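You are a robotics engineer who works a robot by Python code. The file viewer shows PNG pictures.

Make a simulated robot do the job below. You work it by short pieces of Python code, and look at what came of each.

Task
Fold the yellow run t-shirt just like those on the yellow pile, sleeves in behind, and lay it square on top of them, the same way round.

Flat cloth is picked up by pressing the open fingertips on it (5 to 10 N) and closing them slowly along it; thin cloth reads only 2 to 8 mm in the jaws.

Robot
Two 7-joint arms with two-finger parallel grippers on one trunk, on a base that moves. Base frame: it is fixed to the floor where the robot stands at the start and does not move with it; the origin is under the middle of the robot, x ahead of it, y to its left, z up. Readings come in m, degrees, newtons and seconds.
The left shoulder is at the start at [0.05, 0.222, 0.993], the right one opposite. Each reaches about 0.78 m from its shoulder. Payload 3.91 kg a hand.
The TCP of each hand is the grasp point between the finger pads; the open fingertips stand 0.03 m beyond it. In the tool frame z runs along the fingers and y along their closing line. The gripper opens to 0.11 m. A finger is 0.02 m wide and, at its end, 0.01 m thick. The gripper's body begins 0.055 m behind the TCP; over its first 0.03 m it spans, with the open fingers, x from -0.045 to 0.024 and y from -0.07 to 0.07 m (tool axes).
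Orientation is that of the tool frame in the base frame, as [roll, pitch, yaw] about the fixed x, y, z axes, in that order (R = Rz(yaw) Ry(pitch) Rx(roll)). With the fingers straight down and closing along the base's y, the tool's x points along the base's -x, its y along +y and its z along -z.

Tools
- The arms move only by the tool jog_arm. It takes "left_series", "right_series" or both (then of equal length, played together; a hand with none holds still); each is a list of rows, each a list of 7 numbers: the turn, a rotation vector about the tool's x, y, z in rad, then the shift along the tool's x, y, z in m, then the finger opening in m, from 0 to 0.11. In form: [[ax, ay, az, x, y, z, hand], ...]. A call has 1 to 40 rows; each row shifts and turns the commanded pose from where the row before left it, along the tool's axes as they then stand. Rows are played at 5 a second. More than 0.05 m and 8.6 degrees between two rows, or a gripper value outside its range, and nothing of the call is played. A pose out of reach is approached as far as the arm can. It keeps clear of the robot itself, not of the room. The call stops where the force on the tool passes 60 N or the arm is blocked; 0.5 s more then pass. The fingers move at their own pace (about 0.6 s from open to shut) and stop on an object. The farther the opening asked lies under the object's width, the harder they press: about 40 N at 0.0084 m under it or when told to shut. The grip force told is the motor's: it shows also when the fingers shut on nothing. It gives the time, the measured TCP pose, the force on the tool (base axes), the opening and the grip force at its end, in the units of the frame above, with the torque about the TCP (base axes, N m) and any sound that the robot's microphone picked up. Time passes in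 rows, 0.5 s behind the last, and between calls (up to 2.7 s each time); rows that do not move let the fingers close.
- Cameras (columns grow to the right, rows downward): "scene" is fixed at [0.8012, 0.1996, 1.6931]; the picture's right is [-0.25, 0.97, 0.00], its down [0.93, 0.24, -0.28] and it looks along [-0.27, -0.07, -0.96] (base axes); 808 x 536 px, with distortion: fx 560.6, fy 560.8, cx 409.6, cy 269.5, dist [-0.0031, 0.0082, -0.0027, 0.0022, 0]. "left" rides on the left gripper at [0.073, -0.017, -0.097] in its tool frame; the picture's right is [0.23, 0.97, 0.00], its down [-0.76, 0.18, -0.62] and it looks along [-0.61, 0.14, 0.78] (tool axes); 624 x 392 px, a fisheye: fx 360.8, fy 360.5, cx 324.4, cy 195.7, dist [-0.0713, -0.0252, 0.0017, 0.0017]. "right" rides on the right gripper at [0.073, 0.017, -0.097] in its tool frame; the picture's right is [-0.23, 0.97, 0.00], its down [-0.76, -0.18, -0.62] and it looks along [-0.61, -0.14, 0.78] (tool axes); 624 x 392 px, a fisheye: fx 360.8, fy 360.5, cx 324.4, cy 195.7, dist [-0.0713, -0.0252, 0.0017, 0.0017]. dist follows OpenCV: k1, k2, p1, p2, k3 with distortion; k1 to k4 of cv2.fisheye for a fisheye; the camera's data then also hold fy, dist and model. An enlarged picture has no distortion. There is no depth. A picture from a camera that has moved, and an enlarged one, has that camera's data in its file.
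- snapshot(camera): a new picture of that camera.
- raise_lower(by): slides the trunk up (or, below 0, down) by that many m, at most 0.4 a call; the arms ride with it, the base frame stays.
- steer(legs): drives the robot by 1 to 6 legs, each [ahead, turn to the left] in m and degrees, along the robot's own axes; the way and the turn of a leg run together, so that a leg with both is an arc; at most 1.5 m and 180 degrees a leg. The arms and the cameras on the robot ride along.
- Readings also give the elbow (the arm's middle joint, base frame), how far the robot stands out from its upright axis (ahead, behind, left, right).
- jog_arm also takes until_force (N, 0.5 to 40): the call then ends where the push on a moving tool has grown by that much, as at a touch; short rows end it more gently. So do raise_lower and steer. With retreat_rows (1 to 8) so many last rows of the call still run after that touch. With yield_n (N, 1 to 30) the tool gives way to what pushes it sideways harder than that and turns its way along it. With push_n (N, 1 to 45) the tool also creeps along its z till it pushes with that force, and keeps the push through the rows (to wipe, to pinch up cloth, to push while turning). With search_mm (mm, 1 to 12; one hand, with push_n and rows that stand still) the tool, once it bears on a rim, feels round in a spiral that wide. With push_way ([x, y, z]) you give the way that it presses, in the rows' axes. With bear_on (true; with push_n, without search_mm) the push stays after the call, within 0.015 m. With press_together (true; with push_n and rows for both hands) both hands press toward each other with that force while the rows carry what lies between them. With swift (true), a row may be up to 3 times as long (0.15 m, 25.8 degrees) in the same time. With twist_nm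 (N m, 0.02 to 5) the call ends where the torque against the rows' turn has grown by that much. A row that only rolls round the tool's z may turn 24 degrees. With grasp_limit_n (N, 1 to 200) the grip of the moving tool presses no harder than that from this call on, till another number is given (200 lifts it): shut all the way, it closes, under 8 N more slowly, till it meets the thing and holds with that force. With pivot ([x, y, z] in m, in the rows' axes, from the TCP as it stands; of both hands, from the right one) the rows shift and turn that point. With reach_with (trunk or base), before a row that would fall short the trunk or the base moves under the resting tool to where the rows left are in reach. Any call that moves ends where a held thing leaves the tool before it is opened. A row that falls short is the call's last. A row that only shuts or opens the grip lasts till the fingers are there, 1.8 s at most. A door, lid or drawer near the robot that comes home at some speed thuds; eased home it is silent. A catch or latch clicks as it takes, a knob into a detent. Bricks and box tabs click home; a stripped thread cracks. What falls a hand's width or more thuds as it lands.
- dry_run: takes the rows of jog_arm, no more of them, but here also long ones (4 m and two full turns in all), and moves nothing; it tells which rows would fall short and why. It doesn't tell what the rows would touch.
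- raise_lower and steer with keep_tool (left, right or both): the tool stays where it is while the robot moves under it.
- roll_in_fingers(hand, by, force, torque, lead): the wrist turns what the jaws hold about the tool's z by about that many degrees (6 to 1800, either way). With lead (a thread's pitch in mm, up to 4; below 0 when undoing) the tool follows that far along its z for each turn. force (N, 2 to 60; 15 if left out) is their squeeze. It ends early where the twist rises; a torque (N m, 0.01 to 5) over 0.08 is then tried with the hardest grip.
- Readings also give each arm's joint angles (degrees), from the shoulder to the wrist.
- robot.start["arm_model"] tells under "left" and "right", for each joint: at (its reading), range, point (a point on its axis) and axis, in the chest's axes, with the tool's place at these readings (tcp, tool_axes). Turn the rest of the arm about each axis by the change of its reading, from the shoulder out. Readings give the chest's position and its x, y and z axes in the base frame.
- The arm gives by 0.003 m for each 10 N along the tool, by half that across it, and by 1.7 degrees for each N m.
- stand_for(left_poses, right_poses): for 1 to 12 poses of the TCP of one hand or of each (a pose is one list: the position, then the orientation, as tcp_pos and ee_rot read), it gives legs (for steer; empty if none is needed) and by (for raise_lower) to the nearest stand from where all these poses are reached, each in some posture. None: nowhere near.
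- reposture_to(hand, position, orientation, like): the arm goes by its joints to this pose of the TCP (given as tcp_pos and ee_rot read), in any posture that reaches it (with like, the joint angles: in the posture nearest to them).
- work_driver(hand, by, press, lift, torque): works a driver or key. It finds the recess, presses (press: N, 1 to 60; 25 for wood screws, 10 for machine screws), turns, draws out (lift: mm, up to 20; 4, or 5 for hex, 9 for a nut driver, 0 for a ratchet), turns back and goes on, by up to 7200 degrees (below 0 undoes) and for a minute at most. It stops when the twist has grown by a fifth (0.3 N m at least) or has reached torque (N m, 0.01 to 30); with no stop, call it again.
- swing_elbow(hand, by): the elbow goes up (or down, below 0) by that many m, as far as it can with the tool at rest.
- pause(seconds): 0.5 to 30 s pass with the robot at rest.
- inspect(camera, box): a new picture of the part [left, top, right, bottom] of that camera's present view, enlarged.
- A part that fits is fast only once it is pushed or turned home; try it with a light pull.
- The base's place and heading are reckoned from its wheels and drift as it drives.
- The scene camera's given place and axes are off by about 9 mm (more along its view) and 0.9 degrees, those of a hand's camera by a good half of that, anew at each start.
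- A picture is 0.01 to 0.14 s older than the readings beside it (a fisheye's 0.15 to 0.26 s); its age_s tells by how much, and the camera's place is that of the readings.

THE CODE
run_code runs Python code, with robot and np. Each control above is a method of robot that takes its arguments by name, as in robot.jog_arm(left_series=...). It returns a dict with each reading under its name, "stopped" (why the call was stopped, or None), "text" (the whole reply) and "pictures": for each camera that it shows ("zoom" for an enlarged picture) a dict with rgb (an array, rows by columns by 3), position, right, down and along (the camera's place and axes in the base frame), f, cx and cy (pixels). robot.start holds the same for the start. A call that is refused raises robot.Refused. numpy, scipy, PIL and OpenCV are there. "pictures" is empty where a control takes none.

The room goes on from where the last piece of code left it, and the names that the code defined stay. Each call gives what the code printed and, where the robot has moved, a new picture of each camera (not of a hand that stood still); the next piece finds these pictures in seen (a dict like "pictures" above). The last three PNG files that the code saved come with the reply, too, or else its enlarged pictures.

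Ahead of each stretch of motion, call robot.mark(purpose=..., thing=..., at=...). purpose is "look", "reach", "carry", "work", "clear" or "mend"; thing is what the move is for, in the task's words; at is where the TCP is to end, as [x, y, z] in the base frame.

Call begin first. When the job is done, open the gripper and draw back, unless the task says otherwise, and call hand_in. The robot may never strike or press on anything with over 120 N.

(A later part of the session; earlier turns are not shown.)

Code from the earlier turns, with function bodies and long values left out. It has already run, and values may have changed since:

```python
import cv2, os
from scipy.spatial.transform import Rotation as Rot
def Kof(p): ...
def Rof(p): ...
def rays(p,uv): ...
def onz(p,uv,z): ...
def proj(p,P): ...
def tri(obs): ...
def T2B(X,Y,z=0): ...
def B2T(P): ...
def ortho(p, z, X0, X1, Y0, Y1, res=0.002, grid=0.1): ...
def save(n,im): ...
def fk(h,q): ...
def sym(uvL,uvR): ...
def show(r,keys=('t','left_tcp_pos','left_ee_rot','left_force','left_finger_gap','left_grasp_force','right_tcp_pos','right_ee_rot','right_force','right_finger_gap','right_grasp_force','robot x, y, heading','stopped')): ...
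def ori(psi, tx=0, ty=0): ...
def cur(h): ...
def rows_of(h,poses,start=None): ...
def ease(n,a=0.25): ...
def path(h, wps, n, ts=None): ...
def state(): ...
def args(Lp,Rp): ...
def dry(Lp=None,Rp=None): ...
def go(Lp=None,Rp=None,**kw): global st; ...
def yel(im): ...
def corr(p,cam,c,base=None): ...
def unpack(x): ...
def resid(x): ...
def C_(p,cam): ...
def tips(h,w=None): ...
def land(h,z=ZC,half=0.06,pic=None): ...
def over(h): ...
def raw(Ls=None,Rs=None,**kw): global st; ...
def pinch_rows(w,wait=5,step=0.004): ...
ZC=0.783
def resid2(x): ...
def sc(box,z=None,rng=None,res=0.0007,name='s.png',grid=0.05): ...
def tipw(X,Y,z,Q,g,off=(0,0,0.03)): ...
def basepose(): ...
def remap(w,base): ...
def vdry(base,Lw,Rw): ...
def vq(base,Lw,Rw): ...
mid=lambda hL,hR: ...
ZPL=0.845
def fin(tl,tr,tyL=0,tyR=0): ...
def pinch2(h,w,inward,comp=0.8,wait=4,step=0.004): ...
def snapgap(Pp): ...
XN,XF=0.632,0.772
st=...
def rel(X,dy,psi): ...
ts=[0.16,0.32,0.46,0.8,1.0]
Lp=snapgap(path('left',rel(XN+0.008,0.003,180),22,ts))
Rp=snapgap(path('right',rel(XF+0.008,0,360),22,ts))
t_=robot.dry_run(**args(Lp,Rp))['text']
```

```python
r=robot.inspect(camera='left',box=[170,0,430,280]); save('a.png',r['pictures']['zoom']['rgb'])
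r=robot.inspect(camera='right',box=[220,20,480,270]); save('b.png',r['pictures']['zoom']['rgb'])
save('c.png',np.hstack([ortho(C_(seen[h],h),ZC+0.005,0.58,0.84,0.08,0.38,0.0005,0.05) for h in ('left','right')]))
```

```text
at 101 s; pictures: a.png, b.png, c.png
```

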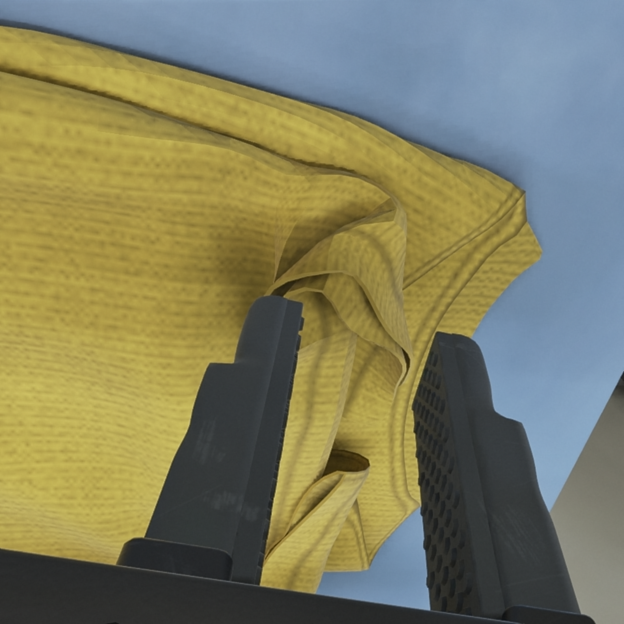

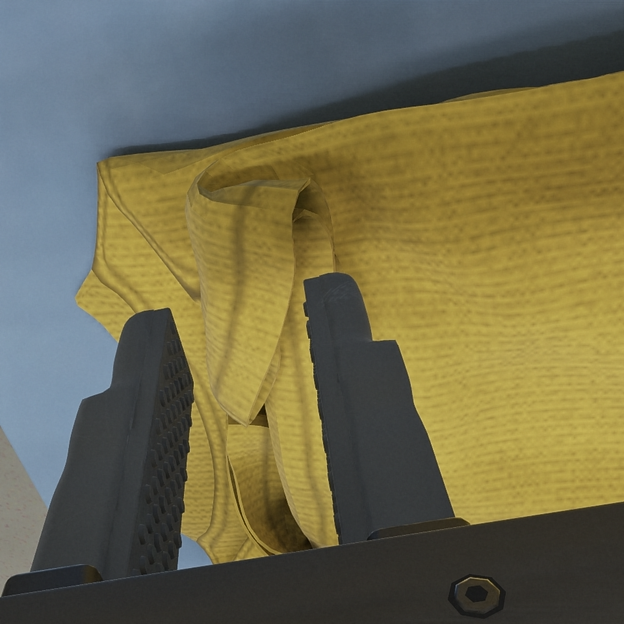

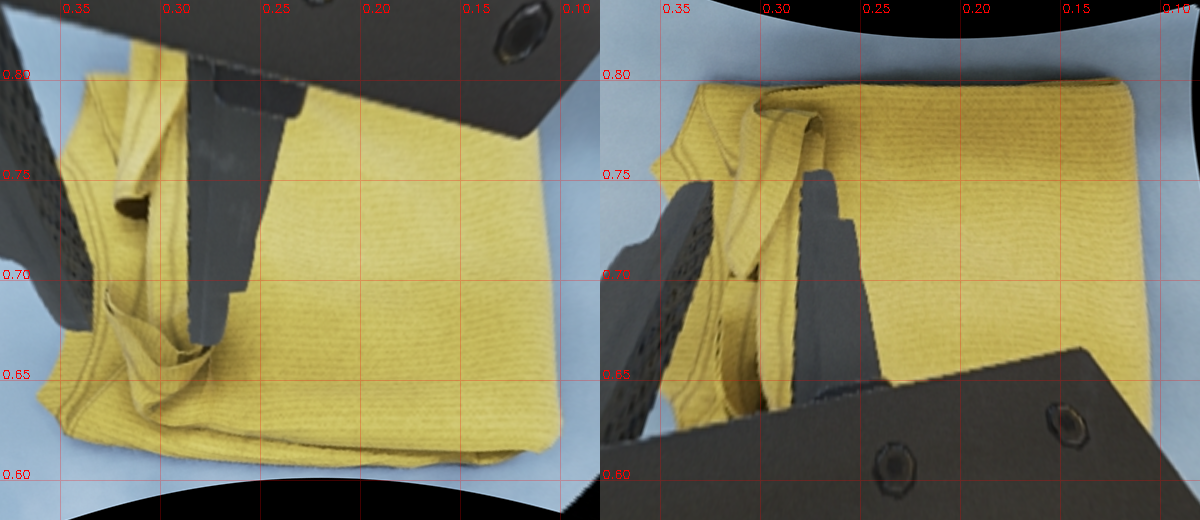

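```python
Lp=path('left',[tipw(0.675,0.275,ZC+0.07,ori(125,0,-4),0.09),tipw(0.707,0.252,ZC+0.035,ori(90,0,-10),0.11)],15,[0.62,1])
Rp=path('right',[tipw(0.75,0.17,ZC+0.07,ori(360,0,14),0.0),tipw(0.707,0.138,ZC+0.018,ori(360,0,16),0.0)],15,[0.5,1])
Rp=[(P,Q,0.0) for P,Q,g in Rp]
t_=robot.dry_run(**args(Lp,Rp))['text']; print(t_)
Ls=[tipw(0.707,0.252,ZC+0.011,ori(90,0,-10),0.11),tipw(0.707,0.31,ZC+0.010,ori(90,0,0),0.11),tipw(0.707,0.375,ZC+0.008,ori(90,0,12),0.11),tipw(0.69,0.36,ZC+0.06,ori(100,0,12),0.1)]
print(robot.dry_run(**args(Lp+Ls,Rp+[Rp[-1]]*4))['text'])
```

```text
every row is in reach
every row is in reach
at 101 s; pictures: scene
```

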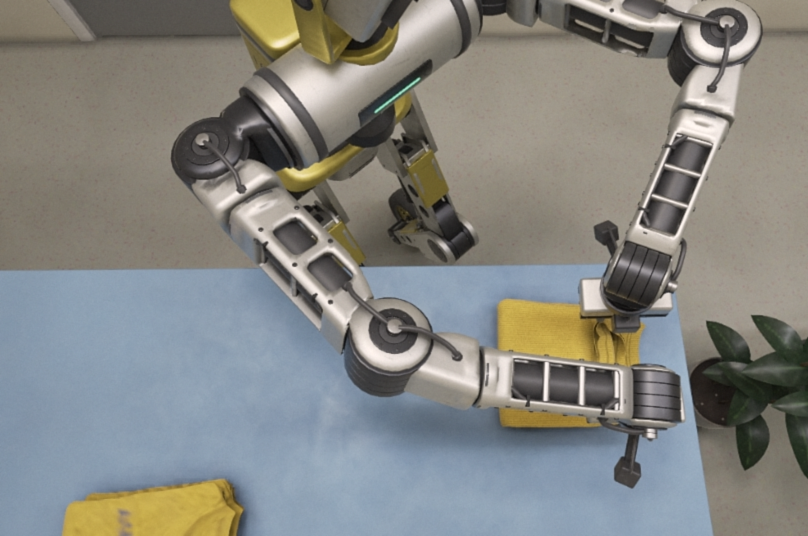

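```python
robot.mark(purpose='mend',thing='turned-back hem of the yellow run t-shirt',at=T2B(0.707,0.252,0.83).tolist())
go(Lp,Rp)
pw=cur('right')[1].inv().apply([0,0,-1.])
raw(None,[[0,0,0,0,0,0,0.0]]*7,push_n=6,bear_on=True,push_way=pw.tolist());
```

```text
left T [0.707  0.257  0.8467] z [ 0.   -0.18 -0.98] psi 90.1 F [-0.1  0.2  1.1] gap 0.11 grip 0.1 q [85.6, 9.7, -94.9, 57.3, 99.5, -82.0, -85.4] elbow [0.42 0.3  1.07]
right T [0.7069 0.1301 0.8295] z [ 0.    0.28 -0.96] psi 0.3 F [-1.6  1.5 -0.1] gap 0.0 grip 31.1 q [99.0, 29.1, -116.9, 105.0, 83.4, -52.2, -60.2] elbow [ 0.8  -0.17  1.13]
t 104.3 chest [ 0.3324 -0.1199  1.0937] head 41.8 stopped None
["left joints allow a turn about the tool's z of: [80.0, -260.0]", "right joints allow a turn about the tool's z of: [230.0, -110.0]"]
left T [0.7069 0.2573 0.8471] z [ 0.   -0.17 -0.98] psi 90.2 F [-0.3  0.4  1.1] gap 0.11 grip 0.1 q [85.7, 9.8, -94.9, 57.3, 99.4, -82.0, -85.3] elbow [0.42 0.3  1.07]
right T [0.7072 0.1303 0.8159] z [ 0.    0.28 -0.96] psi 0.2 F [-0.1  0.9  4.3] gap 0.0 grip 31.3 q [97.3, 28.7, -117.5, 104.2, 81.6, -51.1, -59.7] elbow [ 0.8  -0.17  1.12]
t 105.9 chest [ 0.3323 -0.12    1.0938] head 41.8 stopped None
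[]
at 106 s; pictures: scene, right, left
```

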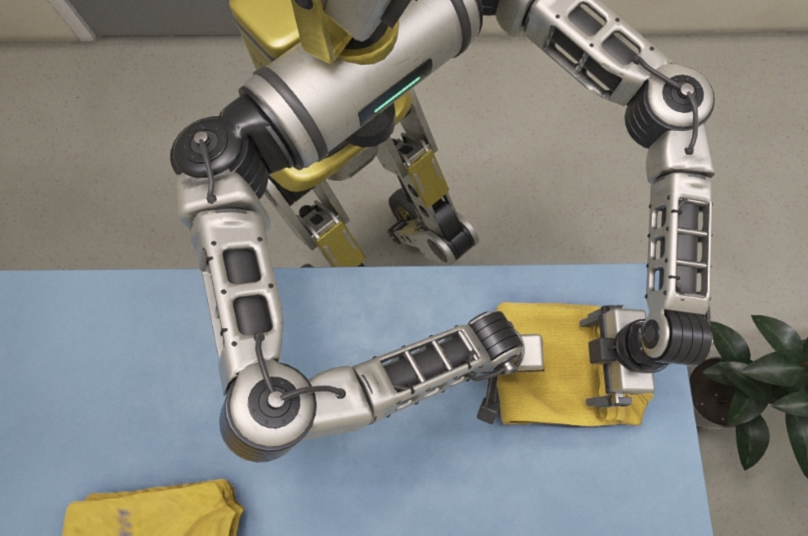

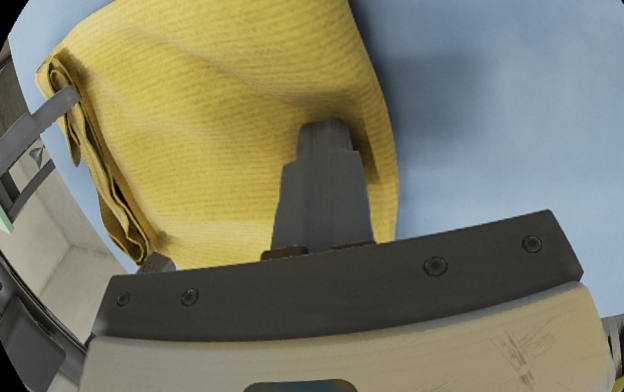

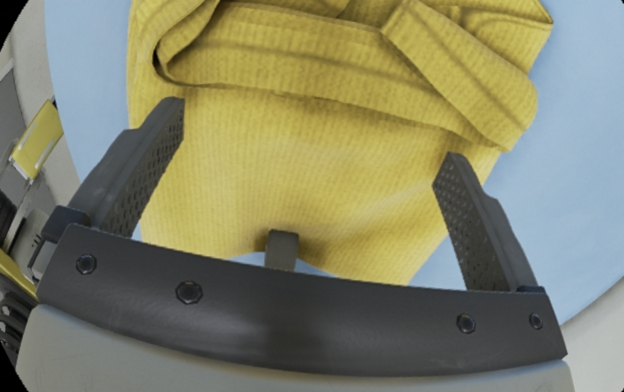

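```python
Ls=[tipw(0.707,0.253,ZC+0.0115,ori(90,0,-10),0.11),tipw(0.707,0.31,ZC+0.0105,ori(90,0,0),0.11),tipw(0.707,0.368,ZC+0.009,ori(90,0,12),0.11),tipw(0.70,0.372,ZC+0.05,ori(92,0,14),0.11)]
Lp=path('left',Ls,22,[0.15,0.5,0.85,1])
robot.mark(purpose='mend',thing='turned-back hem of the yellow run t-shirt',at=Lp[-1][0].tolist())
go(Lp,None)
p=sc([470,270,700,460],ZC+0.01,(0.56,0.86,0.07,0.43),0.0005)
```

```text
left T [0.6998 0.3653 0.8614] z [-0.    0.24 -0.97] psi 91.7 F [-0.5  0.7 -0.2] gap 0.11 grip 0.0 q [91.0, 10.9, -103.9, 54.8, 84.5, -80.1, -84.8] elbow [0.42 0.3  1.1 ]
right T [0.7072 0.1304 0.8153] z [ 0.    0.28 -0.96] psi 0.3 F [-0.4  0.2  6. ] gap 0.0 grip 30.4 q [97.1, 28.6, -117.5, 104.1, 81.3, -50.9, -59.6] elbow [ 0.8  -0.17  1.12]
t 111.4 chest [ 0.3322 -0.1202  1.0946] head 41.8 stopped None
["left joints allow a turn about the tool's z of: [80.0, -260.0]"]
at 111 s; pictures: scene, left, s.png
```

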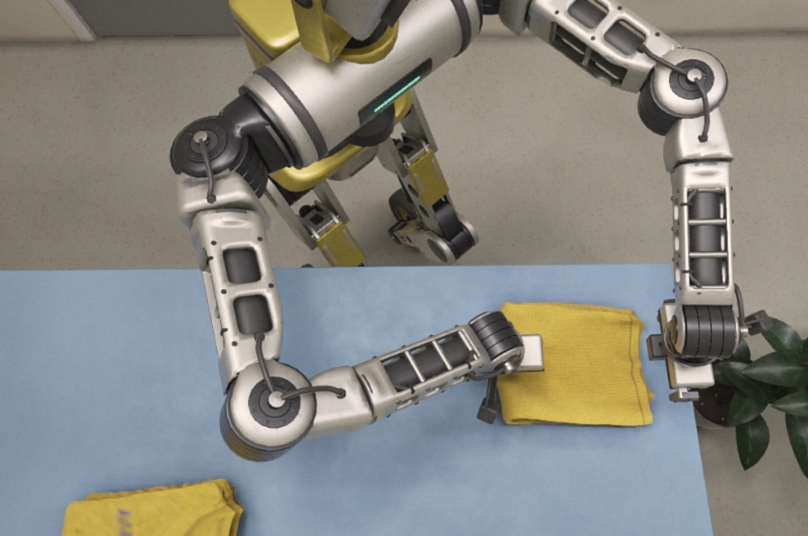

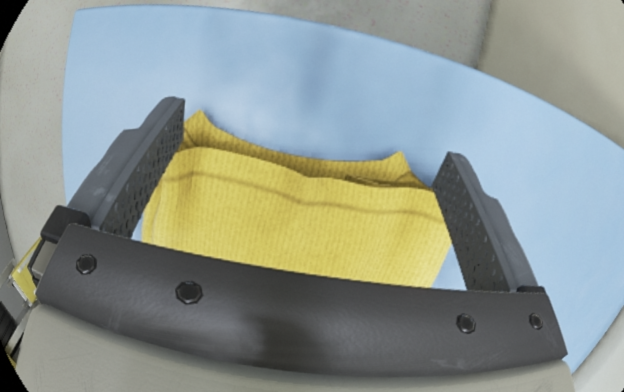

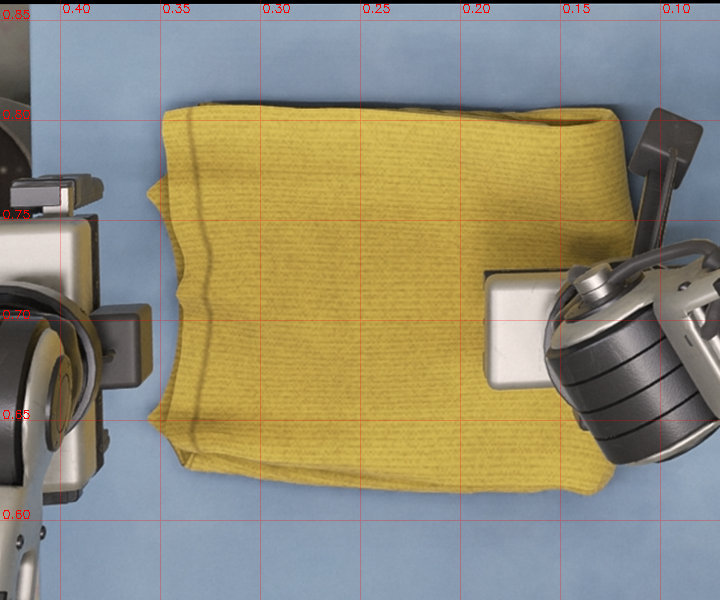

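```python
PC=np.array([0.995,-0.388]); PA=6.8
def pf(v,u):
    a_=np.radians(PA); return PC+v*np.array([np.cos(a_),np.sin(a_)])+u*np.array([-np.sin(a_),np.cos(a_)])
HW=0.074
def lay(oL,oR):
    us=[(0.12,0.27),(0.02,0.15),(-0.105,0.025)]
    Lw=[tipw(0.85,-0.22,ZPL+0.28,ori(70,10),0)]+[tipw(*pf(HW,u),ZPL+z,ori(PA,*o),0) for (u,z),o in zip(us,oL)]
    Rw=[tipw(0.8,-0.36,ZPL+0.28,ori(250,10),0)]+[tipw(*pf(-HW,u),ZPL+z,ori(180+PA,*o),0) for (u,z),o in zip(us,oR)]
    return Lw,Rw
def vq2(base,Lw,Rw):
    # start from a neutral pose so the present posture does not matter
    X,Y,hd,zc=basepose(); Rz=Rot.from_rotvec([0,0,np.radians(hd)])
    nL=(T2B(X,Y,0)+Rz.apply(T2B(0.42,0.12,1.1)),Rz*ori(90),0); nR=(T2B(X,Y,0)+Rz.apply(T2B(0.42,-0.12,1.1)),Rz*ori(270),0)
    t=robot.dry_run(**args([nL]+[remap(w,base) for w in Lw],[nR]+[remap(w,base) for w in Rw]))['text']
    if 'every row' in t: return 'ok'
    import re
    return '|'.join(l[0].upper()+':'+re.search(r'\(row (\d+): (.{0,18})',l).group(0)[5:]+' '+(re.search(r'short by ([\d.]+)',l).group(1) if 'short by' in l else '') for l in t.split('\n') if 'fall short' in l)
cands={'A':([(30,0),(25,0),(22,0)],[(25,25),(15,20),(10,20)]),'B':([(30,5),(28,8),(30,12)],[(30,30),(20,28),(15,30)])}
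for n_,(oL,oR) in cands.items():
    for b_ in [(0.39,-0.30),(0.39,-0.36),(0.39,-0.42)]:
        print(n_,b_,[(h,vq2((*b_,h,0.03),*lay(oL,oR))) for h in (-8,-16,-24,-32)])
```

```text
A (0.39, -0.3) [(-8, 'L:5: the arm is stretch 0.149'), (-16, 'L:5: joint 4 at its end 0.08'), (-24, 'L:5: the arm is stretch 0.022'), (-32, 'ok')]
A (0.39, -0.36) [(-8, 'L:5: the arm is stretch 0.082'), (-16, 'L:5: the arm is stretch 0.018'), (-24, 'ok'), (-32, 'R:2: the arm would meet 0.023')]
A (0.39, -0.42) [(-8, 'L:5: the arm is stretch 0.022'), (-16, 'ok'), (-24, 'R:2: the arm would meet 0.034'), (-32, 'L:2: joint 1, 6 at its  0.041|R:2: the arm would meet 0.077')]
B (0.39, -0.3) [(-8, 'L:5: the arm is stretch 0.162'), (-16, 'L:5: the arm is stretch 0.094'), (-24, 'L:5: the arm is stretch 0.036'), (-32, 'ok')]
B (0.39, -0.36) [(-8, 'L:5: the arm is stretch 0.088'), (-16, 'L:5: the arm is stretch 0.026'), (-24, 'ok'), (-32, 'R:2: the arm would meet 0.023')]
B (0.39, -0.42) [(-8, 'L:5: the arm is stretch 0.023'), (-16, 'ok'), (-24, 'R:2: the arm would meet 0.034'), (-32, 'L:2: joint 1, 6 at its  0.041|R:2: the arm would meet 0.077')]
at 111 s; pictures: scene
```

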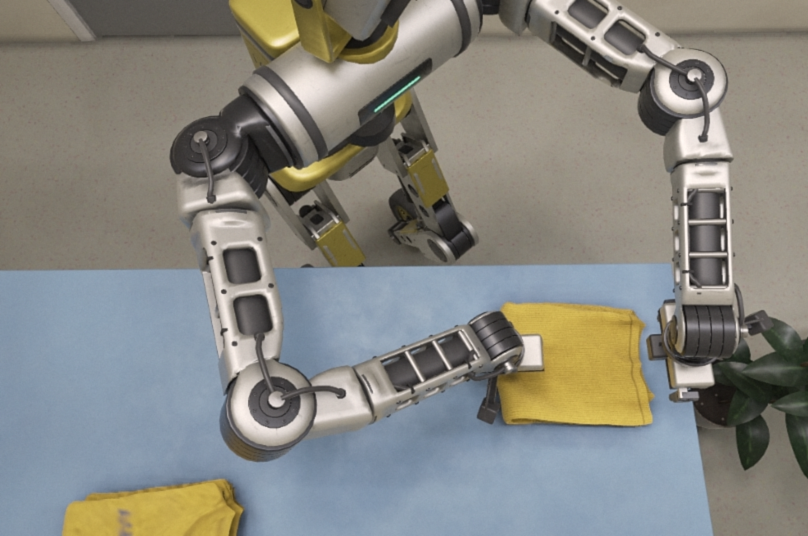

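```python
W=0.032
Lp=path('left',[tipw(0.645,0.23,ZC+0.07,ori(150),0.05),tipw(0.636,0.146,ZC+0.036,ori(180),W)],15,[0.6,1])
Rp=path('right',[tipw(0.712,0.138,ZC+0.04,ori(360,0,12),0.0),tipw(0.775,0.141,ZC+0.048,ori(360,0,3),W),tipw(0.780,0.142,ZC+0.036,ori(360),W)],15,[0.22,0.6,1])
Rp=snapgap(Rp); Rp[-1]=(Rp[-1][0],Rp[-1][1],W)
t_=robot.dry_run(**args(Lp,Rp))['text']; print(t_)
if 'every row' in t_:
    robot.mark(purpose='reach',thing='folded end of the yellow run t-shirt',at=T2B(0.636,0.146,0.82).tolist())
    go(Lp,Rp)
    pl=robot.snapshot(camera='left')['pictures']['left']; pr=robot.snapshot(camera='right')['pictures']['right']
    a_,b_=land('left',ZC+0.012,pic=pl),land('right',ZC+0.012,pic=pr); save('l.png',np.hstack([a_[:500,:500],b_[:500,:500]]))
```

```text
every row is in reach
left T [0.6367 0.1453 0.8494] z [ 0.01 -0.   -1.  ] psi -179.9 F [-2.   0.7  1.6] gap 0.0321 grip 0.0 q [90.9, 13.3, -101.3, 95.5, 89.8, -78.6, 40.2] elbow [0.41 0.31 1.1 ]
right T [0.7804 0.1408 0.8462] z [-0.01  0.   -1.  ] psi -0.3 F [-1.8  0.9  0.6] gap 0.0323 grip 0.0 q [97.9, 22.0, -113.7, 79.4, 102.1, -71.1, -84.0] elbow [ 0.79 -0.13  1.12]
t 115.1 chest [ 0.3324 -0.1199  1.0941] head 41.8 stopped None
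["left joints allow a turn about the tool's z of: [210.0, -130.0]", "right joints allow a turn about the tool's z of: [270.0, -80.0]"]
at 115 s; pictures: scene, right, left, l.png
```

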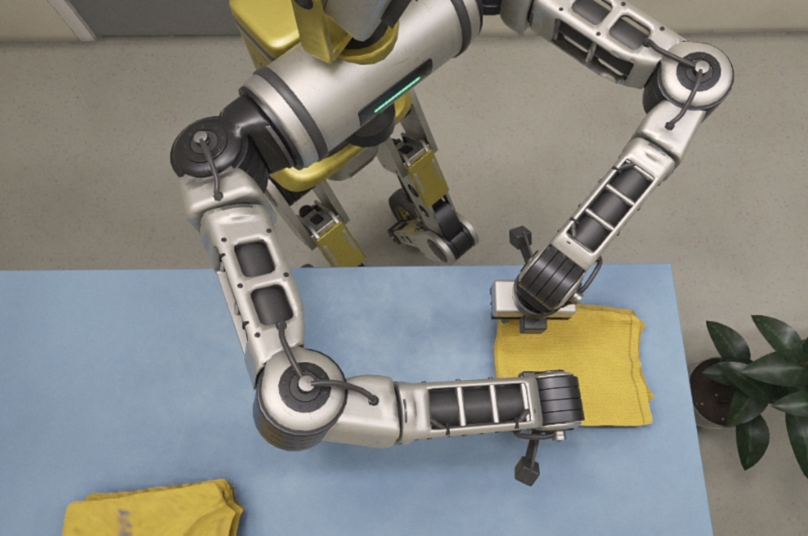

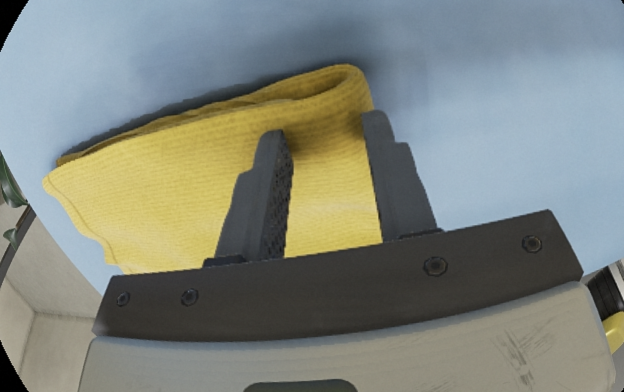

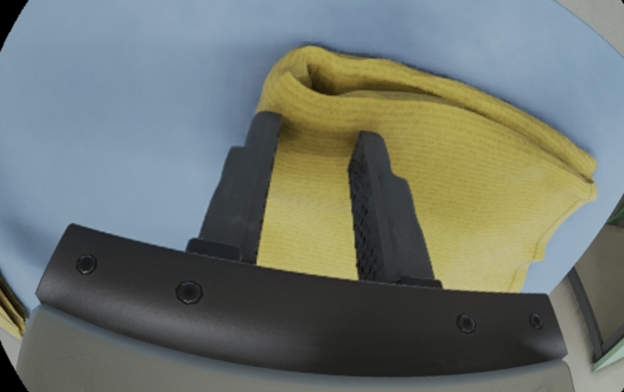

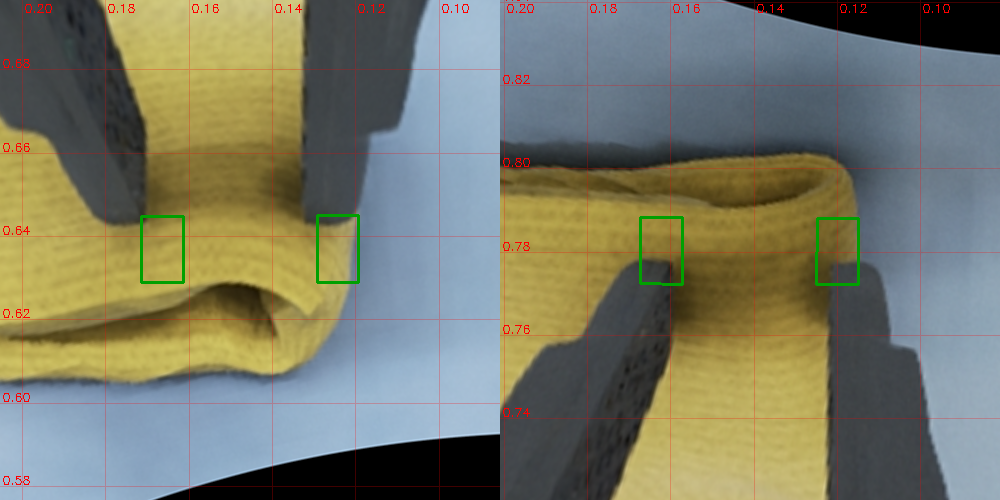

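```python
go(path('left',[tipw(0.636,0.143,ZC+0.011,ori(180),W)],4),path('right',[tipw(0.781,0.139,ZC+0.013,ori(360),W)],4))
robot.mark(purpose='work',thing='folded end of the yellow run t-shirt',at=T2B(0.636,0.146,0.82).tolist())
raw(pinch2('left',W,(0,1),comp=0.6,wait=5),pinch2('right',W,(0,1),comp=0.6,wait=5),push_n=7);
```

```text
left T [0.6362 0.1433 0.8252] z [-0. -0. -1.] psi -179.9 F [0.6 0.  1.7] gap 0.0321 grip 0.1 q [88.3, 12.4, -102.9, 94.1, 87.6, -77.1, 40.2] elbow [0.41 0.31 1.08]
right T [0.7808 0.139  0.8262] z [ 0.   -0.01 -1.  ] psi 0.2 F [-0.2  2.4  2.3] gap 0.0323 grip 0.0 q [95.8, 21.5, -114.5, 78.7, 100.2, -69.7, -84.0] elbow [ 0.79 -0.13  1.11]
t 116.4 chest [ 0.3324 -0.1199  1.0941] head 41.8 stopped None
["left joints allow a turn about the tool's z of: [210.0, -130.0]", "right joints allow a turn about the tool's z of: [260.0, -80.0]"]
left T [0.6367 0.15   0.8187] z [ 0.   -0.01 -1.  ] psi 179.9 F [-0.2 -0.4  6.9] gap 0.0042 grip 39.9 q [87.4, 13.2, -103.1, 93.4, 86.8, -76.3, 38.7] elbow [0.41 0.31 1.08]
right T [0.7803 0.1469 0.8192] z [ 0.01 -0.   -1.  ] psi 0.1 F [ 0.4 -0.6  6.9] gap 0.0043 grip 7.7 q [94.4, 19.9, -114.2, 76.4, 99.6, -69.4, -84.3] elbow [ 0.79 -0.12  1.11]
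t 124.5 chest [ 0.3319 -0.1205  1.0941] head 41.8 stopped None
[]
at 125 s; pictures: scene, right, left
```

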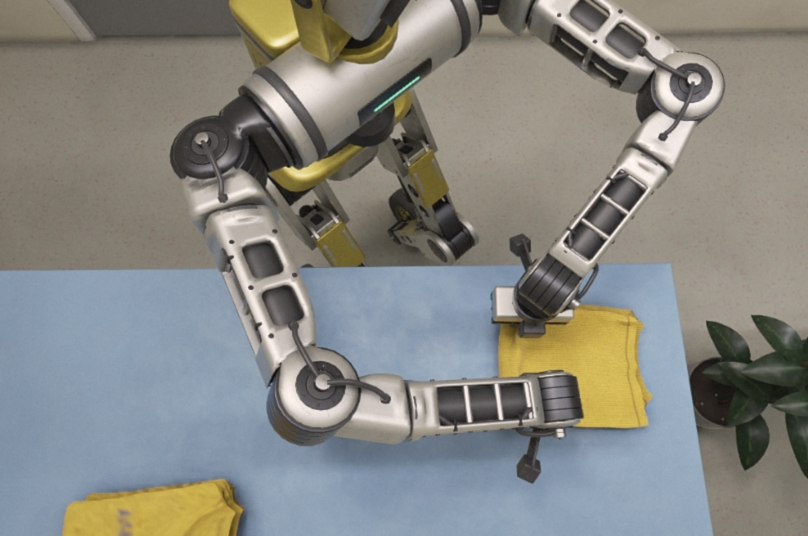

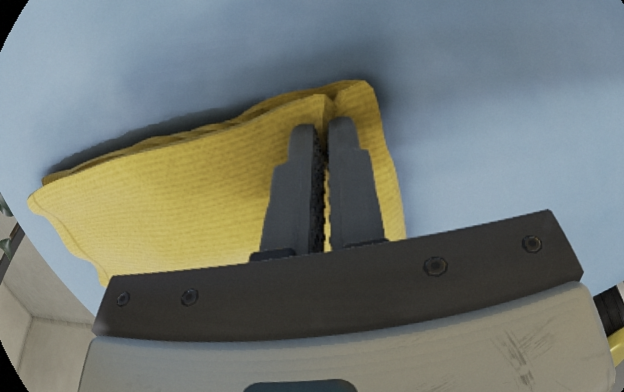

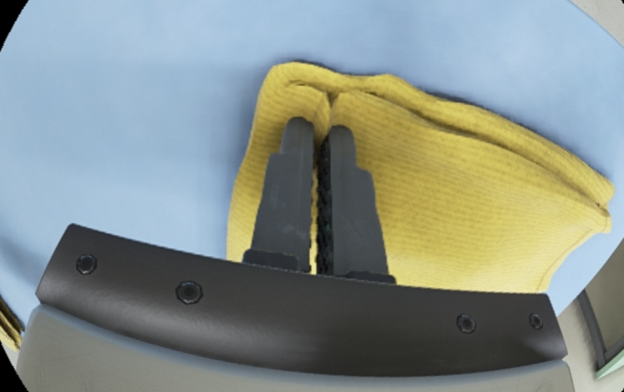

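```python
W=0.03
def re_(X,Y0,Ya,psi):
    c=Ya+0.016-W/2*np.cos(np.radians(15))
    return [tipw(X,Y0-0.006,0.7905,ori(psi),W),tipw(X,Y0-0.008,0.812,ori(psi,0,5),W),tipw(X,c,0.815,ori(psi,0,15),W)]
ts=[0.4,0.68,1]
Lp=snapgap(path('left',re_(0.636,0.15,0.119,180),10,ts)); Rp=snapgap(path('right',re_(0.782,0.147,0.115,360),10,ts))
Lp=[(P+[0,0,0.002],Q,g) for P,Q,g in Lp]; Rp=[(P+[0,0,0.002],Q,g) for P,Q,g in Rp]
Lp[-1]=(Lp[-1][0],Lp[-1][1],W); Rp[-1]=(Rp[-1][0],Rp[-1][1],W)
t_=robot.dry_run(**args(Lp,Rp))['text']; print(t_)
if 'every row' in t_:
    robot.mark(purpose='mend',thing='folded end of the yellow run t-shirt',at=Lp[-1][0].tolist())
    go(Lp,Rp)
    pl=robot.snapshot(camera='left')['pictures']['left']; pr=robot.snapshot(camera='right')['pictures']['right']
    a_,b_=land('left',ZC+0.008,pic=pl),land('right',ZC+0.008,pic=pr); save('l.png',np.hstack([a_[:500,:500],b_[:500,:500]]))
```

```text
every row is in reach
left T [0.6354 0.1142 0.8429] z [-0.    0.27 -0.96] psi -179.9 F [-1.1  0.8  1.4] gap 0.0286 grip 0.2 q [93.1, 1.7, -105.8, 96.3, 82.1, -86.4, 53.8] elbow [0.45 0.27 1.1 ]
right T [0.7827 0.1095 0.8427] z [-0.    0.26 -0.97] psi -0.2 F [-1.2  1.6 -0.2] gap 0.0293 grip 0.0 q [97.4, 37.7, -112.8, 97.9, 90.3, -56.4, -77.9] elbow [ 0.81 -0.21  1.12]
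t 126.9 chest [ 0.3325 -0.1201  1.0941] head 41.8 stopped None
["left joints allow a turn about the tool's z of: [220.0, -120.0]", "right joints allow a turn about the tool's z of: [250.0, -90.0]"]
at 127 s; pictures: scene, right, left, l.png
```

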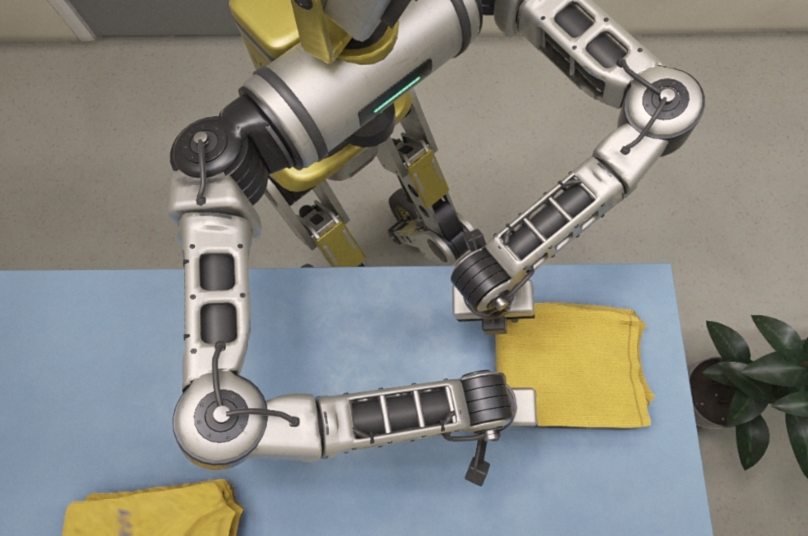

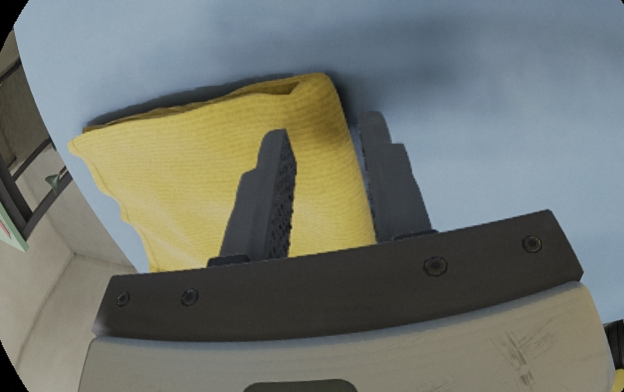

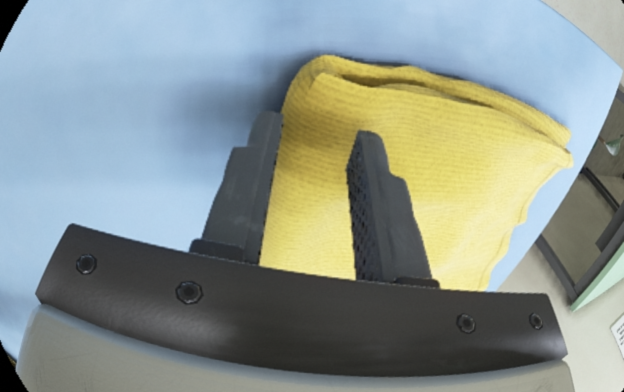

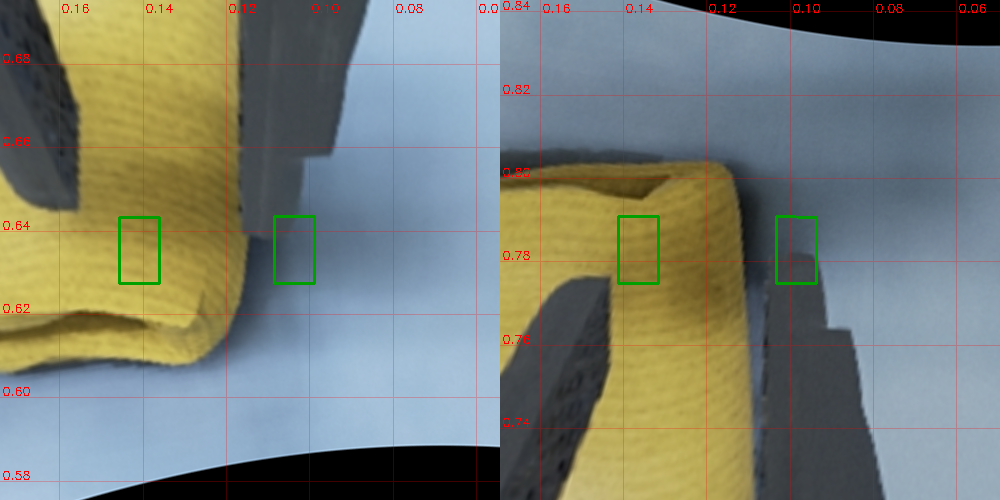

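```python
go(path('left',[tipw(0.637,0.119,0.7895,ori(180,0,15),W)],4),path('right',[tipw(0.783,0.1145,0.7895,ori(360,0,15),W)],4))
robot.mark(purpose='work',thing='folded end of the yellow run t-shirt',at=T2B(0.637,0.12,0.815).tolist())
raw(pinch2('left',W,(0,1),comp=0.6,wait=5),pinch2('right',W,(0,1),comp=0.6,wait=5),push_n=7);
```

```text
left T [0.6374 0.1115 0.8184] z [-0.    0.26 -0.97] psi -179.9 F [-0.6  0.6  0.3] gap 0.0286 grip 0.1 q [90.3, 0.7, -107.6, 94.4, 79.9, -84.3, 53.8] elbow [0.45 0.27 1.09]
right T [0.7827 0.1064 0.8189] z [-0.    0.26 -0.97] psi -0.2 F [-0.5  1.8 -0.4] gap 0.0293 grip 0.5 q [95.6, 37.2, -115.0, 97.3, 88.5, -53.3, -77.5] elbow [ 0.81 -0.21  1.11]
t 128.2 chest [ 0.3323 -0.12    1.0939] head 41.8 stopped None
["left joints allow a turn about the tool's z of: [220.0, -120.0]", "right joints allow a turn about the tool's z of: [250.0, -90.0]"]
left T [0.6375 0.1191 0.8166] z [ 0.    0.26 -0.97] psi 179.9 F [-0.8 -0.3  7.1] gap 0.0064 grip 6.8 q [90.1, 1.8, -107.9, 94.5, 79.1, -83.8, 52.9] elbow [0.45 0.27 1.09]
right T [0.7826 0.1167 0.8155] z [-0.    0.26 -0.97] psi 0.3 F [-0.3 -2.   6.7] gap 0.0078 grip 6.4 q [94.4, 35.3, -114.3, 94.8, 88.7, -53.2, -78.4] elbow [ 0.81 -0.2   1.1 ]
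t 135.9 chest [ 0.3318 -0.1206  1.094 ] head 41.8 stopped None
[]
at 136 s; pictures: scene, right, left
```

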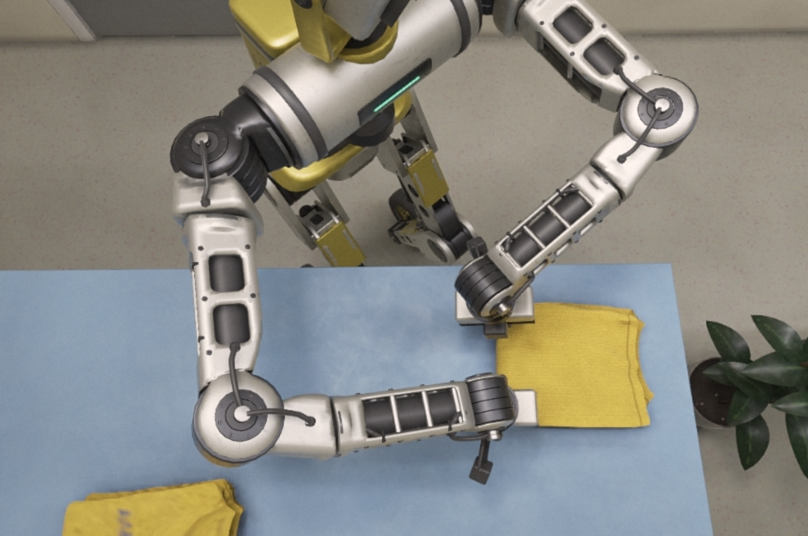

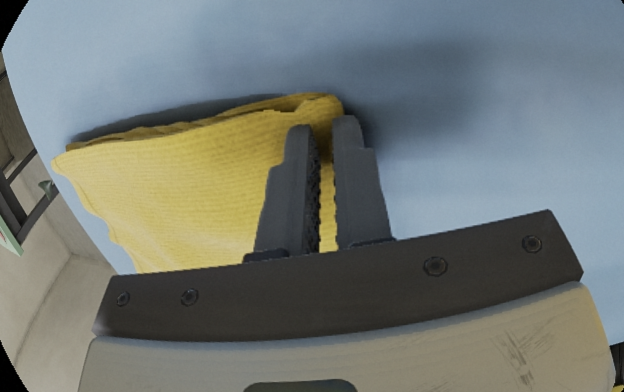

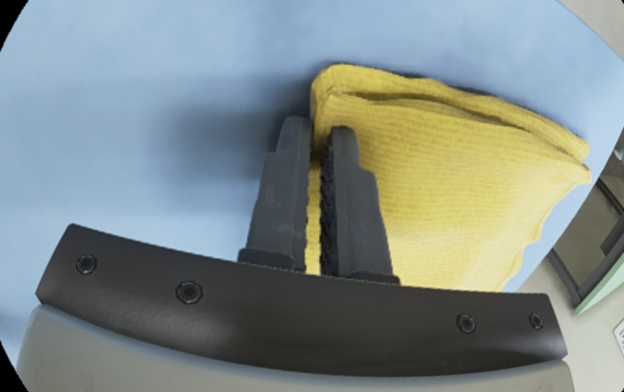

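```python
robot.mark(purpose='carry',thing='folded yellow run t-shirt',at=T2B(0.637,0.15,1.12).tolist())
go(path('left',[tipw(0.637,0.135,0.84,ori(180,0,15),0)],6),path('right',[tipw(0.783,0.132,0.84,ori(360,0,15),0)],6))
if min(st['left_finger_gap'],st['right_finger_gap'])>0.003:
    Lp=path('left',[tipw(0.637,0.17,0.96,ori(180,0,10),0),tipw(0.637,0.17,1.07,ori(180,5,10),0)],13)
    Rp=path('right',[tipw(0.783,0.167,0.96,ori(360,0,10),0),tipw(0.783,0.167,1.07,ori(360,5,10),0)],13)
    t_=robot.dry_run(**args(Lp,Rp))['text']; print(t_)
    if 'every row' in t_: go(Lp,Rp)
```

```text
left T [0.6371 0.1285 0.8655] z [-0.01  0.26 -0.97] psi 179.9 F [ 0.3  0.3 -0.8] gap 0.0038 grip 40.5 q [94.7, 4.3, -103.1, 96.5, 84.0, -88.5, 50.4] elbow [0.44 0.28 1.11]
right T [0.7832 0.1244 0.8644] z [-0.    0.26 -0.97] psi -0.2 F [-1.6  1.1 -2.5] gap 0.0022 grip 34.1 q [98.7, 35.5, -110.5, 95.4, 93.0, -59.5, -78.9] elbow [ 0.81 -0.2   1.12]
t 138.2 chest [ 0.3325 -0.1198  1.0939] head 41.8 stopped None
["left joints allow a turn about the tool's z of: [220.0, -120.0]", "right joints allow a turn about the tool's z of: [250.0, -90.0]"]
at 138 s; pictures: scene, right, left
```

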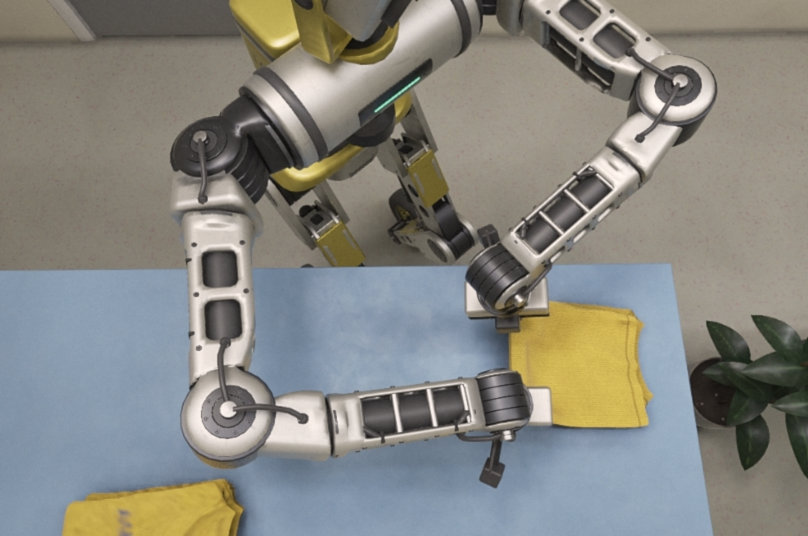

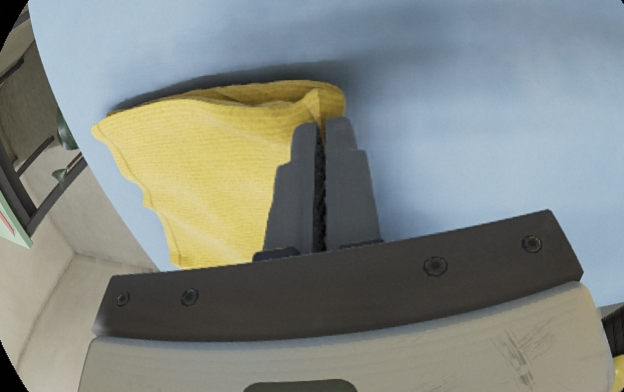

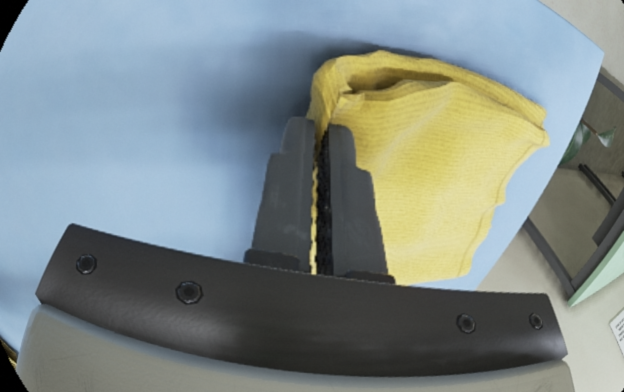

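```python
Lp=path('left',[tipw(0.637,0.17,0.95,ori(180,0,12),0),tipw(0.637,0.17,1.06,ori(180,5,10),0)],15)
Rp=path('right',[tipw(0.782,0.167,0.95,ori(360,0,12),0),tipw(0.782,0.167,1.06,ori(360,5,10),0)],15)
t_=robot.dry_run(**args(Lp,Rp))['text']; print(t_)
if 'every row' in t_: go(Lp,Rp)
```

```text
every row is in reach
left T [0.6337 0.1637 1.0895] z [ 0.09  0.18 -0.98] psi 179.5 F [0.4 1.  0.2] gap 0.0038 grip 39.9 q [114.7, 13.4, -84.7, 91.1, 103.2, -102.1, 36.9] elbow [0.39 0.29 1.22]
right T [0.7799 0.1619 1.0884] z [ 0.09  0.17 -0.98] psi -0.4 F [-0.3  1.3 -3.2] gap 0.0022 grip 33.5 q [119.2, 22.4, -100.6, 75.5, 110.0, -87.9, -86.0] elbow [ 0.77 -0.16  1.23]
t 141.7 chest [ 0.3325 -0.1198  1.0933] head 41.8 stopped None
["left joints allow a turn about the tool's z of: [210.0, -140.0]", "right joints allow a turn about the tool's z of: [270.0, -80.0]"]
at 142 s; pictures: scene, right, left
```

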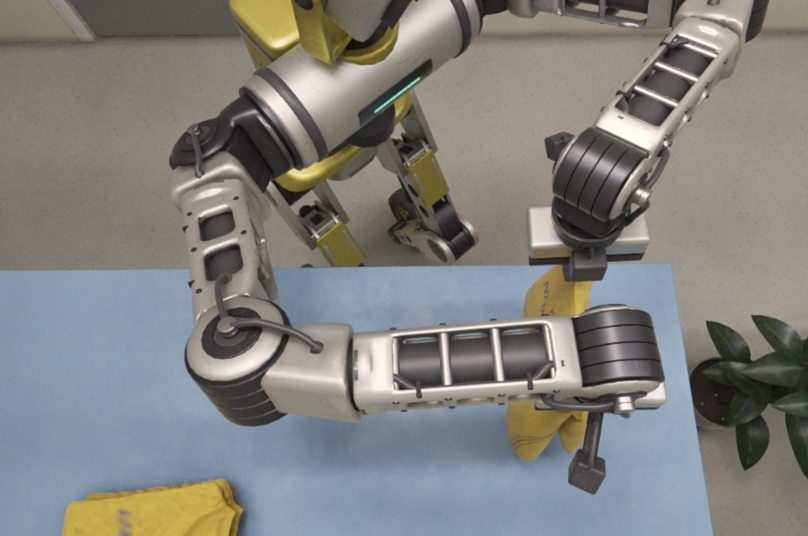

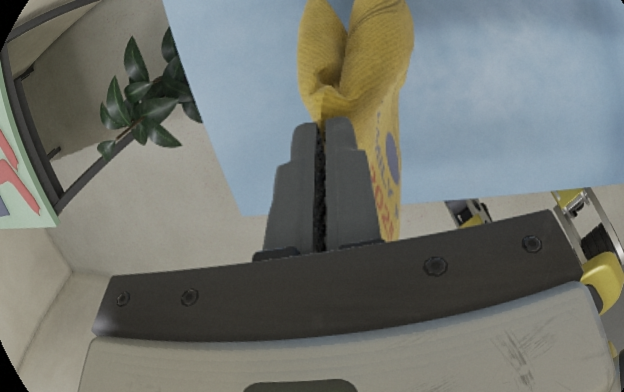

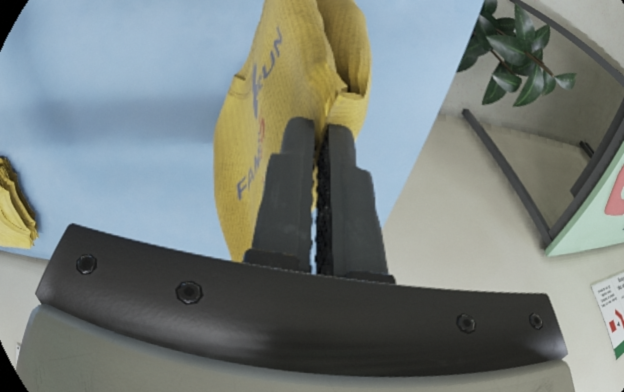

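```python
HW=0.0725
def pair(M,al,z,oL,oR,g=0):
    d=HW*np.array([np.cos(np.radians(al)),np.sin(np.radians(al))]); M=np.array(M)
    return tipw(*(M+d),z,ori(al,*oL),g),tipw(*(M-d),z,ori(al+180,*oR),g)
def plan(z0=1.115):
    ws=[pair((0.86,-0.47),85,1.10,(15,0),(15,0)),pair((0.92,-0.36),45,z0,(25,0),(22,14)),pair(pf(0,0.125),PA,z0,(30,3),(28,26)),
        pair(pf(0,0.02),PA,ZPL+0.15,(28,6),(20,26)),pair(pf(0,-0.11),PA,ZPL+0.03,(28,10),(15,28))]
    return [w[0] for w in ws],[w[1] for w in ws]
for b_ in [(0.39,-0.36,-24,0),(0.39,-0.36,-27,0),(0.39,-0.34,-27,0),(0.39,-0.36,-21,0),(0.39,-0.38,-22,0),(0.39,-0.38,-25,0),(0.39,-0.34,-30,0),(0.375,-0.36,-25,0)]: print(b_,vq(b_,*plan()))
```

```text
(0.39, -0.36, -24, 0) ok
(0.39, -0.36, -27, 0) R:3: the arm would  0.016
(0.39, -0.34, -27, 0) ok
(0.39, -0.36, -21, 0) ok
(0.39, -0.38, -22, 0) ok
(0.39, -0.38, -25, 0) R:3: the arm would  0.036
(0.39, -0.34, -30, 0) R:3: the arm would  0.035
(0.375, -0.36, -25, 0) R:3: the arm would  0.028
at 143 s; pictures: scene
```

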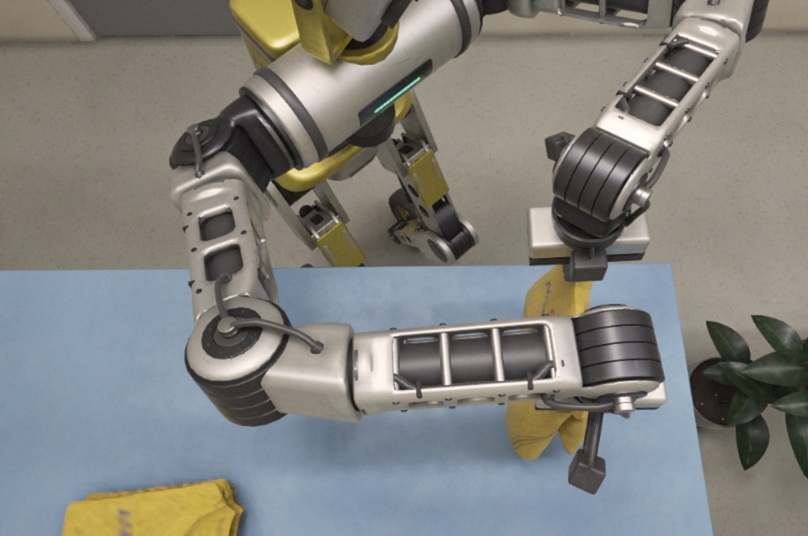

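```python
robot.mark(purpose='carry',thing='folded yellow run t-shirt',at=T2B(0.81,-0.57,1.09).tolist())
st=robot.steer(legs=[[-0.222,0],[0,-64.2],[0.241,0]]); state()
```

```text
left T [ 0.7797 -0.4976  1.0894] z [ 0.2  -0.   -0.98] psi 115.7 F [0.9 0.1 0.3] gap 0.0036 grip 40.1 q [114.7, 13.5, -84.7, 91.1, 103.2, -102.1, 36.5] elbow [ 0.79 -0.22  1.22]
right T [ 0.8431 -0.6295  1.0883] z [ 0.2  -0.   -0.98] psi -64.0 F [ 0.4  1.1 -0.9] gap 0.0021 grip 33.8 q [119.1, 22.3, -100.5, 75.4, 110.0, -88.0, -86.1] elbow [ 0.55 -0.76  1.23]
t 148.7 chest [ 0.3914 -0.3542  1.0933] head -21.5 stopped None
at 149 s; pictures: scene, right, left
```

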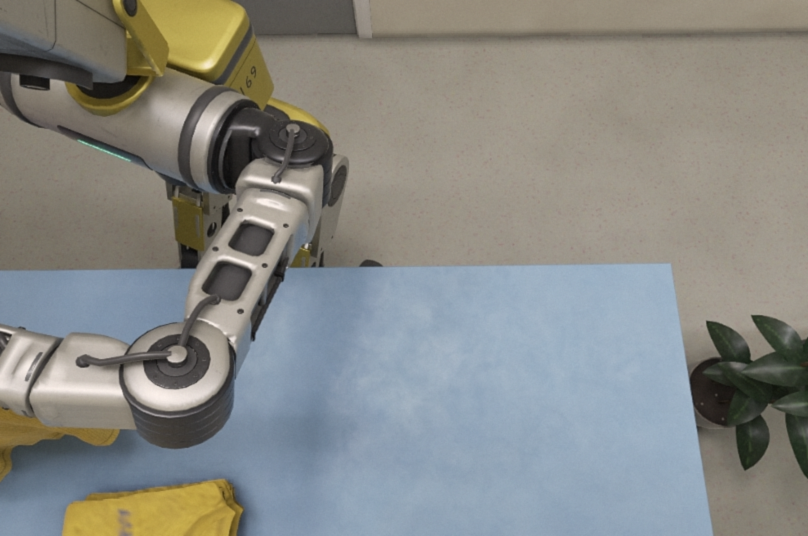

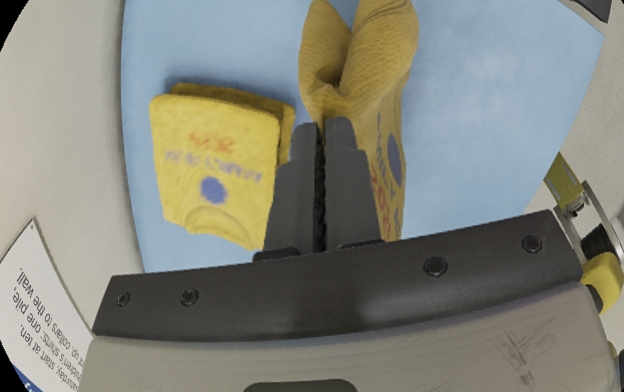

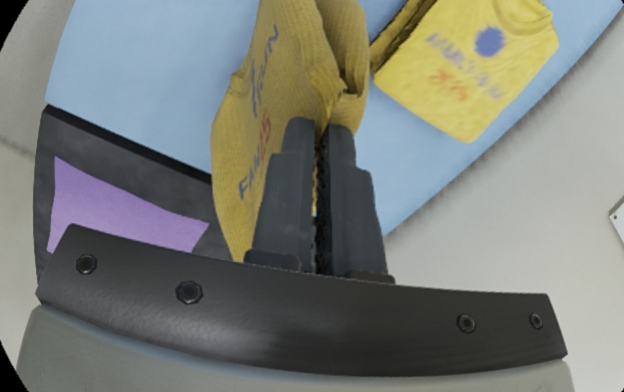

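```python
P5=dict(seen)
zr=robot.inspect(camera='right',box=[125,65,325,265])['pictures']['zoom']; zl=robot.inspect(camera='left',box=[360,0,570,160])['pictures']['zoom']
def outline(im,rng,res,c=(0,0,255)):
    X0,X1,Y0,Y1=rng; q=np.array([pf(v,u) for v,u in [(-0.095,0.098),(-0.05,0.12),(0.05,0.12),(0.095,0.098),(0.095,-0.113),(-0.095,-0.113)]])
    cv2.polylines(im,[np.int32(np.c_[(Y1-q[:,1])/res,(X1-q[:,0])/res])],True,c,1); return im
rng=(0.84,1.15,-0.56,-0.22)
save('c.png',np.hstack([outline(ortho(C_(z_,h),0.842,*rng,0.0006,0.05),rng,0.0006) for z_,h in ((zl,'left'),(zr,'right'))]))
save('a.png',np.hstack([zl['rgb'][:600,:624] if zl['rgb'].shape[0]>=600 else np.pad(zl['rgb'],((0,600-zl['rgb'].shape[0]),(0,0),(0,0)))[:,:624],zr['rgb'][:600,:624]]))
```

```text
at 151 s; pictures: c.png, a.png
```

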